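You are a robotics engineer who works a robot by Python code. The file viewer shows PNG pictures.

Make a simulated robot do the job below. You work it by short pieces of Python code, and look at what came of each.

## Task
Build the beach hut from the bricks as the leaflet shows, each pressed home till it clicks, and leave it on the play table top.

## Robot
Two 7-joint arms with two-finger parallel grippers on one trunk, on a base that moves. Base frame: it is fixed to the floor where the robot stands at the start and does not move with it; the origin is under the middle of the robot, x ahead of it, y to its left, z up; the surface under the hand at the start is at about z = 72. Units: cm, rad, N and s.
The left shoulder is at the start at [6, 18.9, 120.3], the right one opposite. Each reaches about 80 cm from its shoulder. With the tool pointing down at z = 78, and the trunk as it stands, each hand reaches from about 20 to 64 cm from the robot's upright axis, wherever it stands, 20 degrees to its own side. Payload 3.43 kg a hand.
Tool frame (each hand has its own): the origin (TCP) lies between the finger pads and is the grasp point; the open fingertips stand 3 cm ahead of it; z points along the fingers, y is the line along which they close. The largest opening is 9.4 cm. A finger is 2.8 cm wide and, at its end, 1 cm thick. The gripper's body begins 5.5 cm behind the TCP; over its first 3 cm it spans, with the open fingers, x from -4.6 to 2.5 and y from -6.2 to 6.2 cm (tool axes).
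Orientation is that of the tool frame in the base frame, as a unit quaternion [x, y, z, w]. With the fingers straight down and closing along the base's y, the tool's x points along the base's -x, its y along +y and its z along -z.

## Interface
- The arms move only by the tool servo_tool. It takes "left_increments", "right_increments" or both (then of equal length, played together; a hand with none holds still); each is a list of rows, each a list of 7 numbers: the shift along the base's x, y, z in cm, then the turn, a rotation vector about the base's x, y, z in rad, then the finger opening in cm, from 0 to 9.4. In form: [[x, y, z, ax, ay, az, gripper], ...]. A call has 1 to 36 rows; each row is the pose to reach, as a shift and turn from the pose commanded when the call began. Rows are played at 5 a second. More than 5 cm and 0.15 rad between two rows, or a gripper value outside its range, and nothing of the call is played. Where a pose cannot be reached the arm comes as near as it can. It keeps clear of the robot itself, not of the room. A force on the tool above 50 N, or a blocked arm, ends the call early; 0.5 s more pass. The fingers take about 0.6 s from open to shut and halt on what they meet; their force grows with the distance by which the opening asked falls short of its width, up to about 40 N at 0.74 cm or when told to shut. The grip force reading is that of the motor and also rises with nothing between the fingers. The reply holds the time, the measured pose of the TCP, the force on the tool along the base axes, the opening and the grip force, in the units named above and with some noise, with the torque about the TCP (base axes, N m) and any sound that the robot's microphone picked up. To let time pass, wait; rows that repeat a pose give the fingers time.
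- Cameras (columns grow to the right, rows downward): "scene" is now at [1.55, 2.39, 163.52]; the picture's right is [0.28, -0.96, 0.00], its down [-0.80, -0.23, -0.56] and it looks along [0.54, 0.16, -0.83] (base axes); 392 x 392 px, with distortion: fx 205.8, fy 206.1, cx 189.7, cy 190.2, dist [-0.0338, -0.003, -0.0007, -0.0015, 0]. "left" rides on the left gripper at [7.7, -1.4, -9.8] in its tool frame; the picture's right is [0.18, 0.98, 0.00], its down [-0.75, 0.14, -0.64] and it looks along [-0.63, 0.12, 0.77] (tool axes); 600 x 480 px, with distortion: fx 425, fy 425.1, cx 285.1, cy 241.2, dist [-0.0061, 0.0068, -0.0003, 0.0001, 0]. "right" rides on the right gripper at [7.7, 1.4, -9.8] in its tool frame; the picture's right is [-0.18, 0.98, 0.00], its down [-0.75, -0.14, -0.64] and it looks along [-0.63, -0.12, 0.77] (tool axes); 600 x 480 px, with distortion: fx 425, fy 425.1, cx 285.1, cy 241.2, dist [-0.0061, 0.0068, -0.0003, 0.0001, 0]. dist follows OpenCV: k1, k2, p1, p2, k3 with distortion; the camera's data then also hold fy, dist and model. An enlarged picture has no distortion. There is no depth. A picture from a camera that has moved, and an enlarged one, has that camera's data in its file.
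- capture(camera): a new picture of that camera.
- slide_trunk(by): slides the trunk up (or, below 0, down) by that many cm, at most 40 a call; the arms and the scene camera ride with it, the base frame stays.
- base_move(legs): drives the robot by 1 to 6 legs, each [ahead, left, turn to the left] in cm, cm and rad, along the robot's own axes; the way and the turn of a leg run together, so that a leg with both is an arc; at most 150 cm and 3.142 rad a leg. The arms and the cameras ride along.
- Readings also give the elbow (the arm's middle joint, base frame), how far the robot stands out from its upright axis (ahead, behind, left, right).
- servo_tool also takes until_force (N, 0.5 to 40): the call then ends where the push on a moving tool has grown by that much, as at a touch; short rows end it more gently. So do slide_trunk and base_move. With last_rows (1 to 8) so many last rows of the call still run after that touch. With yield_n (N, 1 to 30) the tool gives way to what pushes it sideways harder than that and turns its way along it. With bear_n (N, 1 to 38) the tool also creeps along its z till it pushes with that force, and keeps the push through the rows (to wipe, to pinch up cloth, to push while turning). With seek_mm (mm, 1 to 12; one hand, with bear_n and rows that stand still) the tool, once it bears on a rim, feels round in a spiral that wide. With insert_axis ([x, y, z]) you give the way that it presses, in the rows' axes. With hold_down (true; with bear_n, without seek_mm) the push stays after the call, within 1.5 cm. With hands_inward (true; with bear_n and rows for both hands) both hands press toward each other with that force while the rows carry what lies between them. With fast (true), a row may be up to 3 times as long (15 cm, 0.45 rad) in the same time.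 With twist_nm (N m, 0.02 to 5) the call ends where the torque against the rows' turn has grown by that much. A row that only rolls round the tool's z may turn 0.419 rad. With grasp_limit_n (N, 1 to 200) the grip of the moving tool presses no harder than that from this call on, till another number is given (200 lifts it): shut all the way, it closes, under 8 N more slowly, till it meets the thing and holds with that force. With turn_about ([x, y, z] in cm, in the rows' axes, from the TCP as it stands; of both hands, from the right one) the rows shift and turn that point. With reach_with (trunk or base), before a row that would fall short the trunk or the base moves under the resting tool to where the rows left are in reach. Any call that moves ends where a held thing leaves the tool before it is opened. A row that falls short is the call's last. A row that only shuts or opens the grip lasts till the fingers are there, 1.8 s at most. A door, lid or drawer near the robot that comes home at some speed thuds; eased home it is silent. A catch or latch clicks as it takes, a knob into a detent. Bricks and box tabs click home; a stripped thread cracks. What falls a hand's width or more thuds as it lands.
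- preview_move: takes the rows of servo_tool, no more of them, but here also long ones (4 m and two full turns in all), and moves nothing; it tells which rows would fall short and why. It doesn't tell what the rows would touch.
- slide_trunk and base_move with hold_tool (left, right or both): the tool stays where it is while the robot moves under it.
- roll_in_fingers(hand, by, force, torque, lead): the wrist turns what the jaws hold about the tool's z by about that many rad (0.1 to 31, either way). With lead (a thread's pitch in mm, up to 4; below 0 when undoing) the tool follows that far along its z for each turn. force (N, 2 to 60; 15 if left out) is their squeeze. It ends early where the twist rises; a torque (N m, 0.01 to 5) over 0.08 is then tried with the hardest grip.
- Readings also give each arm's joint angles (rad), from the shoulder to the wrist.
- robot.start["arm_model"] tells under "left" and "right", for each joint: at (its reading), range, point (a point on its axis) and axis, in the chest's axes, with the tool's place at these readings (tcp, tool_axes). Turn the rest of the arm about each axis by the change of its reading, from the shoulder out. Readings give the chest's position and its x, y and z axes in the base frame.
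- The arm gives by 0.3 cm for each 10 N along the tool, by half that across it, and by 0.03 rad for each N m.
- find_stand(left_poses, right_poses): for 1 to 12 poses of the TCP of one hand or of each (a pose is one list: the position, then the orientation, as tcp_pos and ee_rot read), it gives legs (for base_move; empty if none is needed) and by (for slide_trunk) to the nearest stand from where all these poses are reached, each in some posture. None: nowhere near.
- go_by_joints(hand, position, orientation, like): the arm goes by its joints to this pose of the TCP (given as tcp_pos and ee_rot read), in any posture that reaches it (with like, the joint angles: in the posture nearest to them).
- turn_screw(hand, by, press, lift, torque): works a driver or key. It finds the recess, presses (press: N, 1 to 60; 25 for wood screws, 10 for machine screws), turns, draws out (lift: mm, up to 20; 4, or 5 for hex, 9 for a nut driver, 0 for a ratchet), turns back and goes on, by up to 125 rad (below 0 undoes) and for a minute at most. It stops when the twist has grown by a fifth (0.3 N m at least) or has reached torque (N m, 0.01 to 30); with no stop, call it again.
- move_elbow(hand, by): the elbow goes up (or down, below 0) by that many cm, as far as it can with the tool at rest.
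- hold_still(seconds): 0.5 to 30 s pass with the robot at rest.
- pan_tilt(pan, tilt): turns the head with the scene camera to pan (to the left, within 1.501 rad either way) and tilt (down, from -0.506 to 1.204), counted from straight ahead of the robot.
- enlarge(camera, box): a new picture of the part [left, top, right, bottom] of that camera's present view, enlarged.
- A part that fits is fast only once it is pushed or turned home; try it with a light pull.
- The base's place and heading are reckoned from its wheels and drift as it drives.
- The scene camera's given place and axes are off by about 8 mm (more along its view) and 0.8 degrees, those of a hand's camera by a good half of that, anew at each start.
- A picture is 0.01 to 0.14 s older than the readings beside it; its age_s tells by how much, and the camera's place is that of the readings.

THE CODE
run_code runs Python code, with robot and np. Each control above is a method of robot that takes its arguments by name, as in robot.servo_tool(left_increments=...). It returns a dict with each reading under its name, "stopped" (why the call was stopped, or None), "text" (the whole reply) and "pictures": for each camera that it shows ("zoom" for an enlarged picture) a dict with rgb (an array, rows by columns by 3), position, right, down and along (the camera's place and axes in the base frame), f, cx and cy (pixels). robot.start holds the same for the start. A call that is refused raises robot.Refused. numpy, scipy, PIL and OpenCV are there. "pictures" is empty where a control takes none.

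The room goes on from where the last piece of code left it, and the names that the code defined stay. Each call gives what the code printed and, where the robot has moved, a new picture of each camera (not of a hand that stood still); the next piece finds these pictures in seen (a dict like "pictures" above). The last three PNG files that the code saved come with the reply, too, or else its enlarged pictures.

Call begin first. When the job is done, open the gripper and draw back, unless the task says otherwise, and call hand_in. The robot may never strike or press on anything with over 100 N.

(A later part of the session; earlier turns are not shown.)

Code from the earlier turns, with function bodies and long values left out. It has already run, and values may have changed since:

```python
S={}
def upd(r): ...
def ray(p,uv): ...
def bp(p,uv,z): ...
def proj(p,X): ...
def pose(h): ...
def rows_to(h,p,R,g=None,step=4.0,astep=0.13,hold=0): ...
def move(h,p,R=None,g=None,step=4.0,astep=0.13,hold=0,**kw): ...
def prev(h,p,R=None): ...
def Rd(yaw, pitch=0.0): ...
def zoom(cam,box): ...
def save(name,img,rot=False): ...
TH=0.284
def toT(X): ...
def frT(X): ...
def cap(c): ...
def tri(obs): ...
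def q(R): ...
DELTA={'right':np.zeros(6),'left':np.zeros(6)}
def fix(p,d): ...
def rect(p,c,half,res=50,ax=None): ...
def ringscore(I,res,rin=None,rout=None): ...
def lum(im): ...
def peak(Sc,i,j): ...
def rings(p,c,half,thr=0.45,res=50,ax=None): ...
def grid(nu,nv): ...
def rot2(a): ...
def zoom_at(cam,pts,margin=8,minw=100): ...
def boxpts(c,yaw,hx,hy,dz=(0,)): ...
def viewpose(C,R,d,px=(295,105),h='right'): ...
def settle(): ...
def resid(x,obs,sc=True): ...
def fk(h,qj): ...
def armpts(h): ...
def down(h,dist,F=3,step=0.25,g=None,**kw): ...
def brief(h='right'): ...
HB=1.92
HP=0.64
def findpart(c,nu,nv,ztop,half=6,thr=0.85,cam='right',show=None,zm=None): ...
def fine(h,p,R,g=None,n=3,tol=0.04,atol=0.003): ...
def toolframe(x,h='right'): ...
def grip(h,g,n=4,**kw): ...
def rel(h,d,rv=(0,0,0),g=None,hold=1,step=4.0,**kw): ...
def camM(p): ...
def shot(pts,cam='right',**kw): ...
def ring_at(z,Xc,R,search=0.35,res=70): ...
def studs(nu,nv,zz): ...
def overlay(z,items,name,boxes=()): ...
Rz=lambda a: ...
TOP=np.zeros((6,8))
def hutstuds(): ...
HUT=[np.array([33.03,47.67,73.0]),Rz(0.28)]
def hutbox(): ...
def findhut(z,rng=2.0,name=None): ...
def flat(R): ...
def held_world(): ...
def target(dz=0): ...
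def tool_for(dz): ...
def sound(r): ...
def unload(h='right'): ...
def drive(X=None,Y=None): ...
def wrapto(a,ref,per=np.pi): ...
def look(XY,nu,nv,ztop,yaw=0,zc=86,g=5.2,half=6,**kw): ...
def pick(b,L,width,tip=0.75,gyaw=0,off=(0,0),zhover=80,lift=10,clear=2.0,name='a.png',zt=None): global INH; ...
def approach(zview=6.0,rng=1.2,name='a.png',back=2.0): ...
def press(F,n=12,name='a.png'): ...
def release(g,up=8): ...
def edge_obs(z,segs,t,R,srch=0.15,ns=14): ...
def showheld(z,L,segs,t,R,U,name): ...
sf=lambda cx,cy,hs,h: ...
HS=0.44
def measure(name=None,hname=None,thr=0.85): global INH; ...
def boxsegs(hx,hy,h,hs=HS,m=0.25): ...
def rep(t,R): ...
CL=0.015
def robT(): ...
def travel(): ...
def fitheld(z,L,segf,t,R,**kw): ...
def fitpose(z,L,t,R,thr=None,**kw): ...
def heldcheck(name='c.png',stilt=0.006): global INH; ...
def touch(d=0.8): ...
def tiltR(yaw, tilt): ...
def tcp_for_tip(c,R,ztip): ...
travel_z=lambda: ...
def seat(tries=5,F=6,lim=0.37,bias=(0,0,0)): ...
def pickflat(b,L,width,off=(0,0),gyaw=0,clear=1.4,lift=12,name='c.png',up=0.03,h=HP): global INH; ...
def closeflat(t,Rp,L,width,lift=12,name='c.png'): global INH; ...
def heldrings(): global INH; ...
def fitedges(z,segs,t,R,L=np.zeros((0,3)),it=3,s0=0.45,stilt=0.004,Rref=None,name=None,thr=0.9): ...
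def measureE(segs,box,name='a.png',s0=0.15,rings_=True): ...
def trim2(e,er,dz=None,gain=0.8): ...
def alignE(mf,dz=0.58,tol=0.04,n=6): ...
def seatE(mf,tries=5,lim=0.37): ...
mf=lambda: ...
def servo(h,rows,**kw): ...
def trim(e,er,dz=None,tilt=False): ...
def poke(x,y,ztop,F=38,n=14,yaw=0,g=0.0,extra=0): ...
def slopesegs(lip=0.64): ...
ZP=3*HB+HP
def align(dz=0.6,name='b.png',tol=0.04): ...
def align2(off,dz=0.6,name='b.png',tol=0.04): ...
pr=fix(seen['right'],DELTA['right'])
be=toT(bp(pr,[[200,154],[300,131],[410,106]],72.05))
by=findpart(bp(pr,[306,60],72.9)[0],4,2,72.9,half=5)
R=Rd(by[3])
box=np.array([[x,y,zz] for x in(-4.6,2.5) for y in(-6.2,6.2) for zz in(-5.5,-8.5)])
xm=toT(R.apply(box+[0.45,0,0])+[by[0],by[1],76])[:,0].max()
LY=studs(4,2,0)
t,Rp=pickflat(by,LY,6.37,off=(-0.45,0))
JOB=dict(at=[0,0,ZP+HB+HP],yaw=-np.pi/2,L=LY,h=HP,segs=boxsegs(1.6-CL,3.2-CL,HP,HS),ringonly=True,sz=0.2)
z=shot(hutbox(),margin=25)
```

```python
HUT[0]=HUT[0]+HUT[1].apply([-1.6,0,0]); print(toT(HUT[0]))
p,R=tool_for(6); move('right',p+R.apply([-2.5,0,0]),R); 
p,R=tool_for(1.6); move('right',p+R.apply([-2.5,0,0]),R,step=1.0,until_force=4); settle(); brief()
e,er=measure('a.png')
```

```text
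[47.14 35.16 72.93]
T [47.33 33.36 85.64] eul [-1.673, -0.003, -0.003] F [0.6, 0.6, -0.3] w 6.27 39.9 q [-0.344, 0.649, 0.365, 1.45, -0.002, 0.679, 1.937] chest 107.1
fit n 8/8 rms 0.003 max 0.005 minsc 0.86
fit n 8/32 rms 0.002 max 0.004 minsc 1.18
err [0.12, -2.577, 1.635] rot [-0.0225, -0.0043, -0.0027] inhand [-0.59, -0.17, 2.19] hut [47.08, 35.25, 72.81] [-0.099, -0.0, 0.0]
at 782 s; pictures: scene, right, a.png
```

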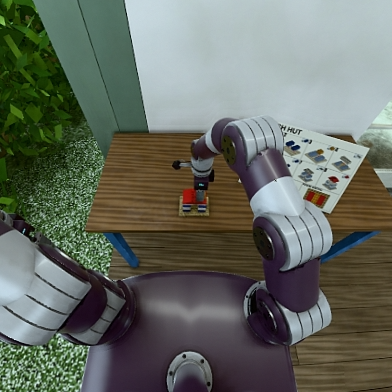

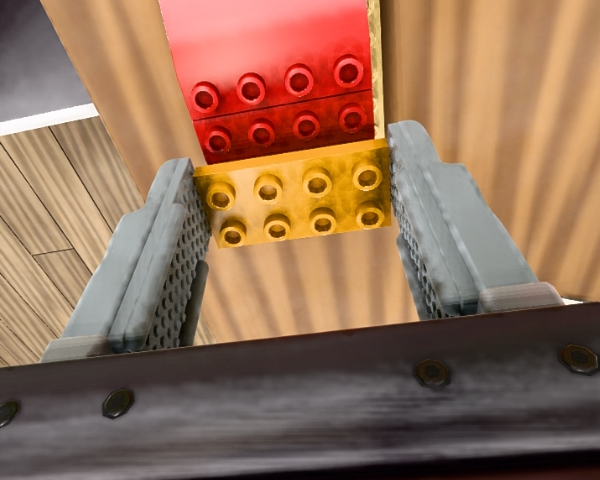

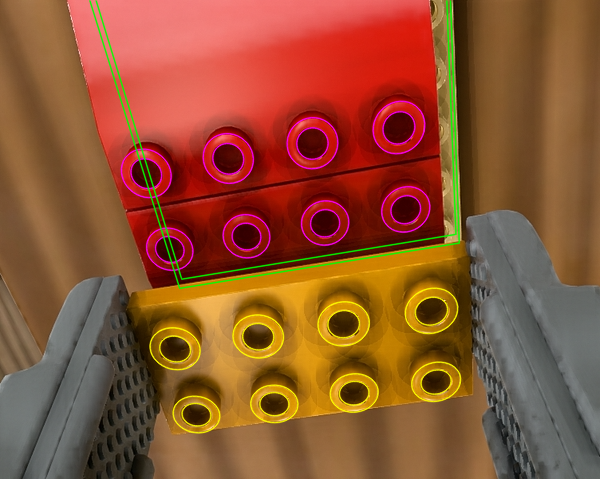

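```python
p,R=tool_for(0.85); move('right',p+R.apply([-1.4,0,0]),R,step=0.4,until_force=4); settle(); e,er=measure()
ZR=ZP+HB-HS; w=3.2-CL
zs_=lambda y: ZR-(y-1.6)/3.185*(HB-0.62)
ROOFSEG=[([-w,1.9,zs_(1.9)],[-w,4.5,zs_(4.5)]),([w,1.9,zs_(1.9)],[w,3.6,zs_(3.6)]),([-3.0,4.8-CL,ZP-HS],[0.5,4.8-CL,ZP-HS])]
RBOX=[[-3.4,4.9,ZP],[3.4,4.9,ZP],[-3.4,0.5,ZR],[3.4,0.5,ZR]]
JOB['ringonly']=False; JOB['freeze']=True
R_=flat(HUT[1]); rel('right',-R_.apply([e[0],e[1],0]),(0,0,-er[2]),step=0.5,hold=2,until_force=4); settle(); brief()
e,er=measureE(ROOFSEG,RBOX,s0=0.2,rings_=False)
```

```text
fit n 8/8 rms 0.002 max 0.004 minsc 0.87
fit n 4/32 rms 0.002 max 0.003 minsc 1.16
err [-0.088, -1.566, 0.729] rot [-0.0145, -0.0106, -0.0029] inhand [-0.59, -0.17, 2.19] hut [47.23, 35.02, 72.76] [-0.099, -0.002, -0.0]
T [47.22 35.88 85.02] eul [-1.668, 0.003, 0.003] F [-0.2, 0.0, -1.3] w 6.27 39.3 q [-0.398, 0.682, 0.361, 1.421, 0.003, 0.674, 1.981] chest 107.1
edges [-0.003, 0.0, -0.0] rings 0
err [-0.297, -0.051, 0.312] rot [-0.0111, -0.0023, 0.0008] hut [47.29, 35.34, 73.41] [-0.093, -0.007, -0.005]
at 786 s; pictures: scene, right, a.png
```

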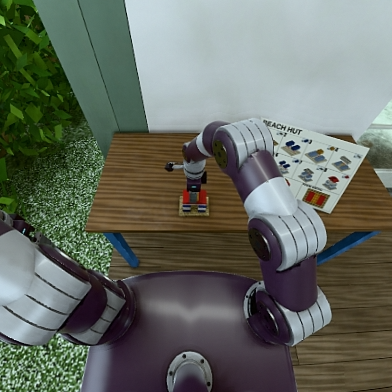

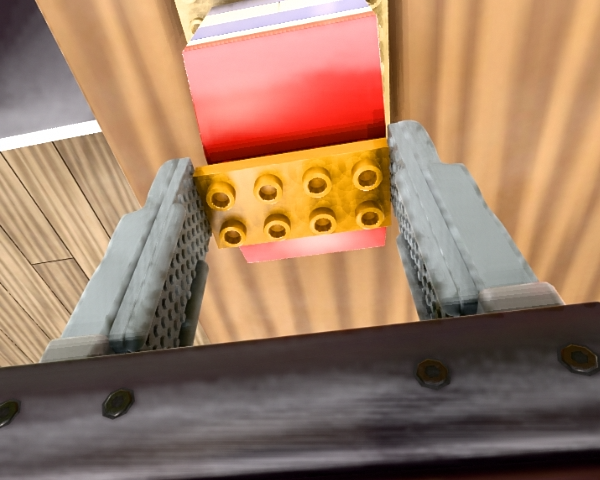

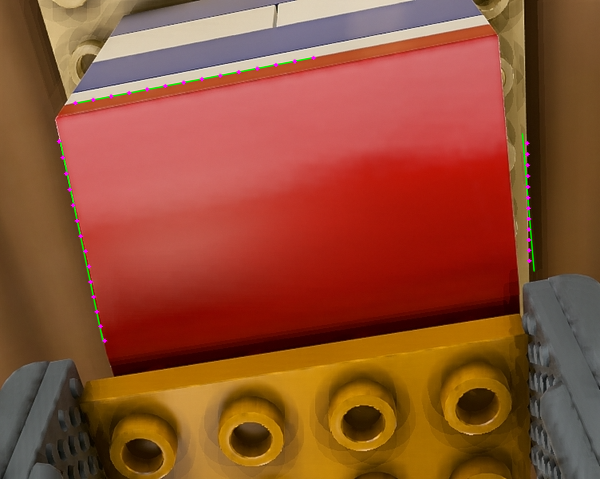

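```python
HUT[0]=frT([47.23,35.15,72.85]); HUT[1]=Rz(TH-0.098)
_eo=edge_obs
def edge_obs(z,segs,t,R,**kw):
    if JOB.get('redmask'):
        a=z['rgb'].astype(np.float32); Rr,G_,B_=a[...,0],a[...,1],a[...,2]
        m=(Rr-np.maximum(G_,B_)-2*np.maximum(0,G_-B_))/(Rr+10); m=np.clip((m-0.02)/0.2,0,1)
        z=dict(z); z['rgb']=np.repeat((40+m*160)[...,None],3,2)
    return _eo(z,segs,t,R,**kw)
JOB['redmask']=True
ROOFSEG=[([-w,1.9,zs_(1.9)],[-w,4.5,zs_(4.5)]),([w,1.9,zs_(1.9)],[w,4.5,zs_(4.5)]),([-3.0,4.8-CL,ZP-HS],[3.0,4.8-CL,ZP-HS])]
mf=lambda: measureE(ROOFSEG,RBOX,s0=0.35,rings_=False)
e,er=mf()
```

```text
edges [0.001, -0.001, 0.0] rings 0
err [-0.152, 0.049, 0.769] rot [-0.011, -0.0021, 0.0021] hut [47.14, 35.25, 72.95] [-0.094, -0.007, -0.005]
at 786 s; pictures: a.png
```

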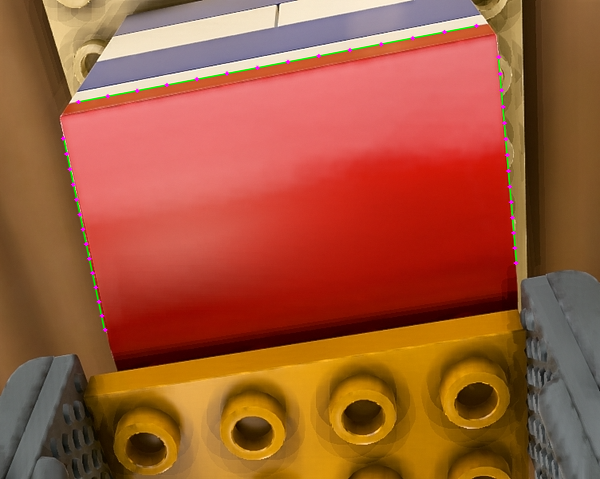

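```python
_eo2=edge_obs
def edge_obs(z,segs,t,R,srch=0.15,**kw): return _eo2(z,segs,t,R,srch=min(srch,JOB.get('maxs',9)),**kw)
import io,contextlib
def mf():
    JOB['redmask']=True; JOB['maxs']=9
    with contextlib.redirect_stdout(io.StringIO()): measureE(ROOFSEG,RBOX,s0=0.35,rings_=False,name=None)
    JOB['redmask']=False; JOB['maxs']=0.07
    e,er=measureE(ROOFSEG,RBOX,s0=0.07,rings_=False)
    assert abs(HUT[0][2]-72.87)<0.3
    return e,er
e,er=alignE(mf,dz=0.6)
ok,e,er=seatE(mf,tries=3); print(ok); heldrings()
zs=zoom_at('scene',hutbox(),margin=3,minw=50); save('c.png',zs['rgb'])
```

```text
edges [-0.003, 0.003, -0.0] rings 0
err [-0.144, 0.066, 0.833] rot [-0.0113, -0.0022, 0.002] hut [47.13, 35.24, 72.89] [-0.094, -0.007, -0.005]
edges [-0.003, 0.002, -0.0] rings 0
err [0.038, -0.042, 0.518] rot [-0.0127, -0.0035, 0.0025] hut [47.09, 35.11, 72.71] [-0.095, -0.007, -0.004]
edges [-0.004, 0.002, 0.0] rings 0
err [0.034, 0.048, 0.618] rot [-0.0113, -0.0028, 0.0024] hut [47.28, 35.18, 72.88] [-0.095, -0.007, -0.004]
edges [-0.001, 0.004, 0.0] rings 0
err [-0.018, 0.031, 0.568] rot [-0.0113, -0.0028, 0.0023] hut [47.29, 35.17, 72.88] [-0.095, -0.007, -0.004]
STOPPED: stopped in row 9 (right hand): the force on the tool changed by as much as 
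edges [-0.001, 0.003, 0.0] rings 0
err [0.003, -0.018, 0.287] rot [-0.0113, -0.005, 0.0024] hut [47.22, 35.31, 72.77] [-0.095, -0.007, -0.004]
True
fit n 8/8 rms 0.002 max 0.003 minsc 0.89
inhand [-0.59, -0.165, 2.192] [0.0064, -0.0147, 0.0014]
at 793 s; pictures: scene, right, a.png, c.png
```

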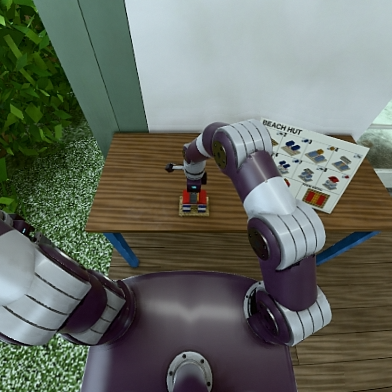

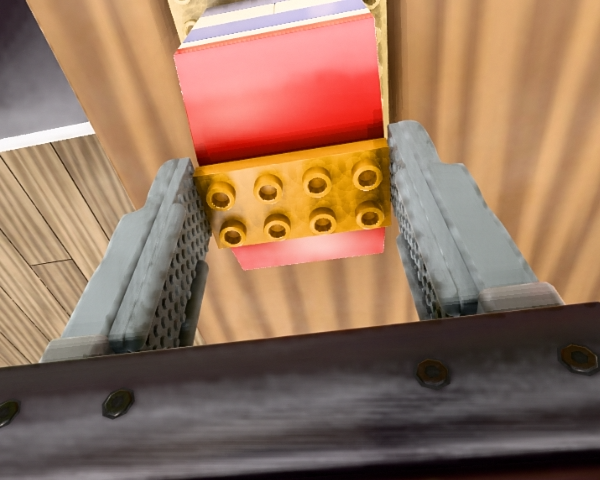

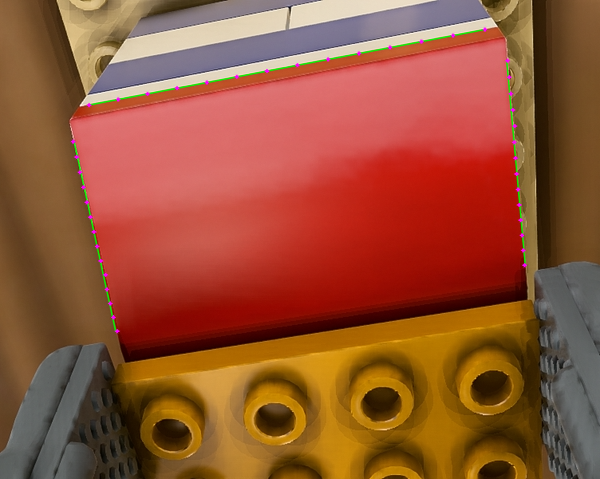

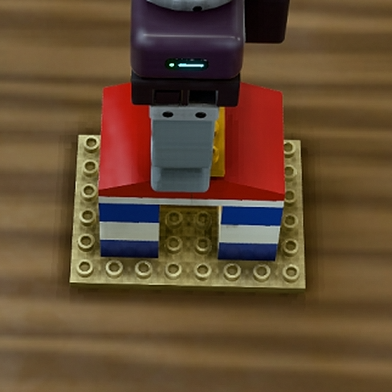

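```python
r=servo('right',[[0,0,0,0,0,0,0]]*6,bear_n=15); heldrings(); e,er=mf(); assert np.hypot(e[0],e[1])<0.1 and e[2]<0.34
r=servo('right',[[0,0,0,0,0,0,0]]*14,bear_n=34); brief(); heldrings(); e,er=mf()
```

```text
fit n 8/8 rms 0.002 max 0.003 minsc 0.88
inhand [-0.59, -0.165, 2.191] [0.007, -0.0134, 0.0017]
edges [-0.0, 0.003, 0.0] rings 0
err [0.005, -0.008, 0.251] rot [-0.008, -0.0069, 0.001] hut [47.13, 35.18, 72.82] [-0.093, -0.007, -0.004]
>>> heard: click
T [47.37 35.85 84.09] eul [-1.668, 0.001, 0.007] F [-2.4, -4.1, 32.1] w 6.27 39.8 q [-0.396, 0.712, 0.365, 1.398, 0.0, 0.66, 1.979] chest 106.97
fit n 8/8 rms 0.002 max 0.003 minsc 0.88
inhand [-0.587, -0.163, 2.169] [0.0025, -0.0169, 0.0023]
edges [-0.002, 0.004, 0.0] rings 0
err [0.006, -0.003, -0.05] rot [-0.0116, -0.0026, 0.0011] hut [47.2, 35.21, 72.78] [-0.094, -0.007, -0.004]
at 797 s; pictures: scene, right, a.png
```

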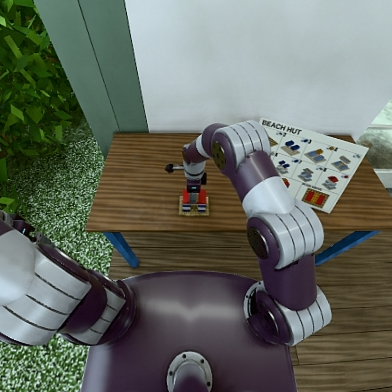

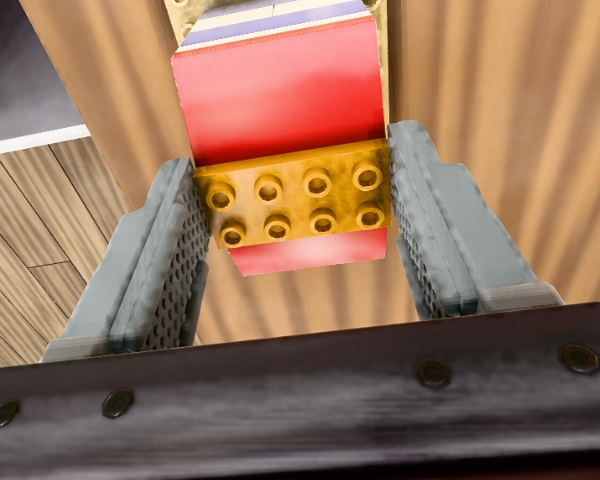

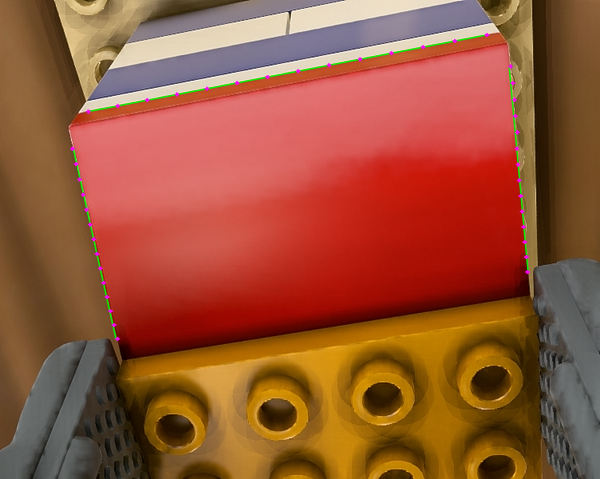

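```python
release(8.0,up=8); TOP[1:5,3:5]=ZP+HB+HP; JOB={}
hy=HUT[1].as_euler('ZYX')[0]; Cc=HUT[0]+[0,0,4]
def inspect(yaw,name,d=24,px=(300,215),pitch=0):
    R=Rd(hy+yaw,pitch); p=viewpose(Cc,R,d,px); print(toT(p),prev('right',p,R)[:50])
    move('right',np.r_[pose('right')[0][:2],93],None,g=9.4); move('right',np.r_[p[:2],93],R); move('right',p,R,step=2.5); settle(); brief()
    z=shot(hutbox(),margin=3); save(name,z['rgb'],True); return z
z=inspect(0,'a.png',d=26,px=(300,235))
findhut(z,rng=0.8)
zl=inspect(-np.pi/2,'b.png',d=24,px=(300,225))
zr=inspect(np.pi/2,'c.png',d=23,px=(300,190))
```

```text
unloaded 5.71
[38.76 36.71 87.17] every row is in reach
T [38.72 36.51 87.08] eul [-0.092, 0.004, -0.002] F [0.3, 0.3, 0.1] w 9.39 0.0 q [-0.485, 0.401, 0.48, 1.719, 0.003, 0.545, 0.492] chest 106.92
hut match 15.0 of 32, shift [ 0.27 -0.1 ] turn -0.015 next 1.9
fit n 16/32 rms 0.003 max 0.009 minsc 1.03
hut T [47.36 35.11 72.89] [-0.0954, -0.0041, 0.0084]
[48.29 42.   85.97] every row is in reach
T [48.33 41.96 86.1 ] eul [-1.662, -0.0, 0.003] F [0.1, -0.5, -1.3] w 9.39 0.0 q [-0.511, 0.759, 0.316, 1.269, -0.002, 0.792, 2.091] chest 106.92
[46.65 30.5  86.26] every row is in reach
T [46.81 30.59 86.14] eul [1.474, -0.002, 0.001] F [0.4, 0.2, -0.4] w 9.39 0.1 q [-0.284, 0.578, 0.428, 1.471, 0.003, 0.665, -1.274] chest 106.92
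at 824 s; pictures: scene, right, a.png, b.png, c.png
```

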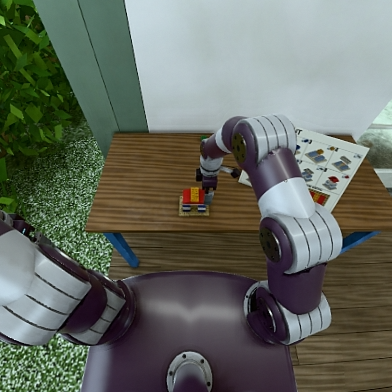

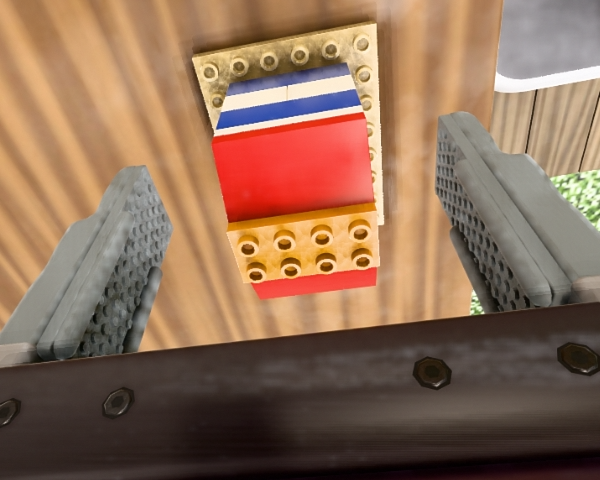

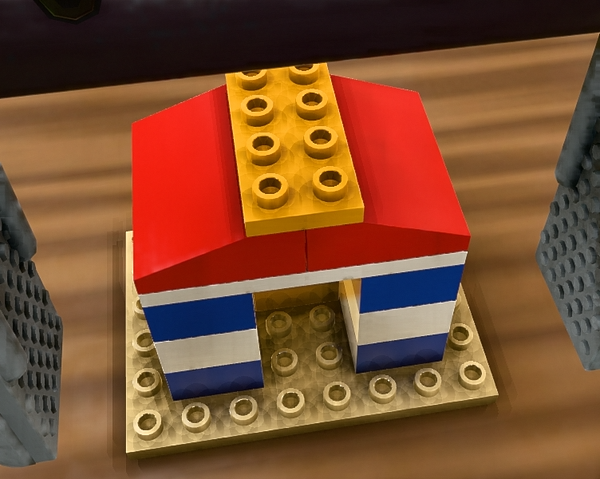

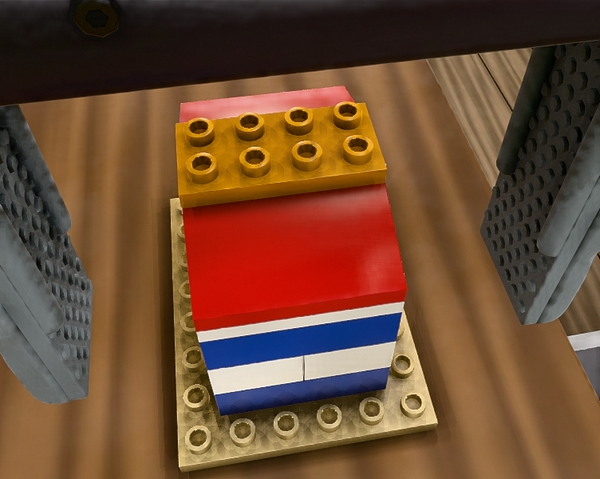

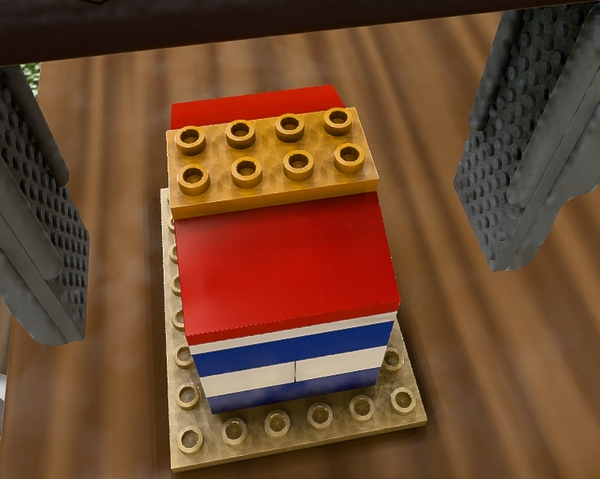

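```python
move('right',np.r_[pose('right')[0][:2],95],None); move('right',frT([36,26,97]),Rd(TH-0.08)); move('right',frT(robT()+[22,-38,98]),Rd(TH-0.08)); settle(); brief()
zs=zoom('scene',[165,165,230,230]); save('a.png',zs['rgb']); zs=zoom('scene',[170,90,390,310]); save('b.png',zs['rgb'])
```

```text
T [21.78  2.92 98.07] eul [-0.078, 0.004, 0.0] F [0.1, -1.3, 0.5] w 9.39 0.1 q [0.733, -0.138, 0.442, 2.142, -0.002, 0.7, -0.737] chest 107.21
at 831 s; pictures: scene, right, a.png, b.png
```

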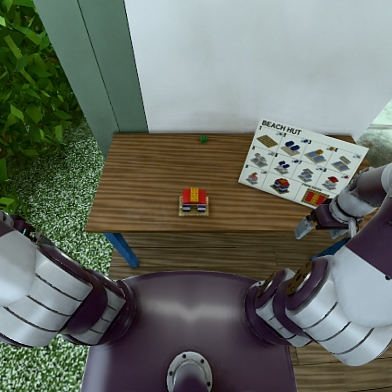

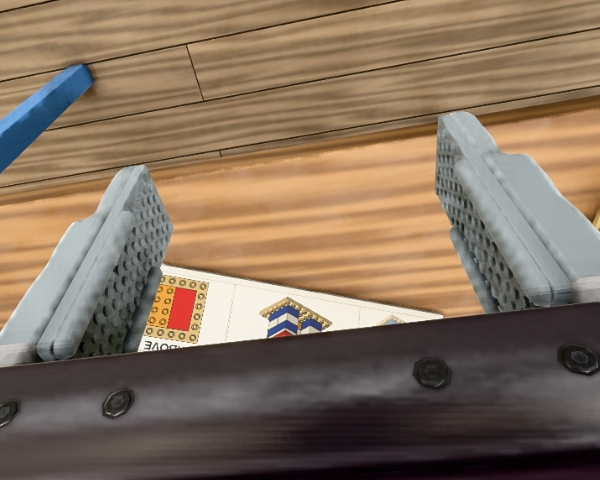

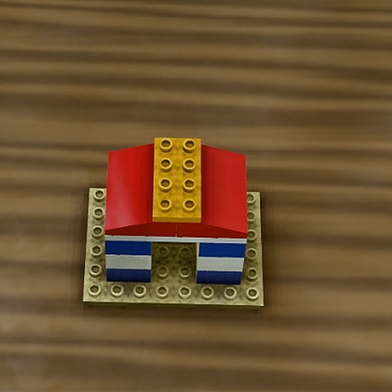

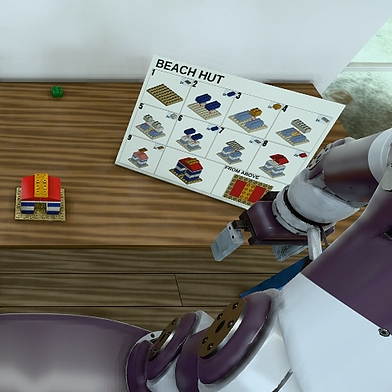

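Request:
hand_in()

```text
Handed in.
```

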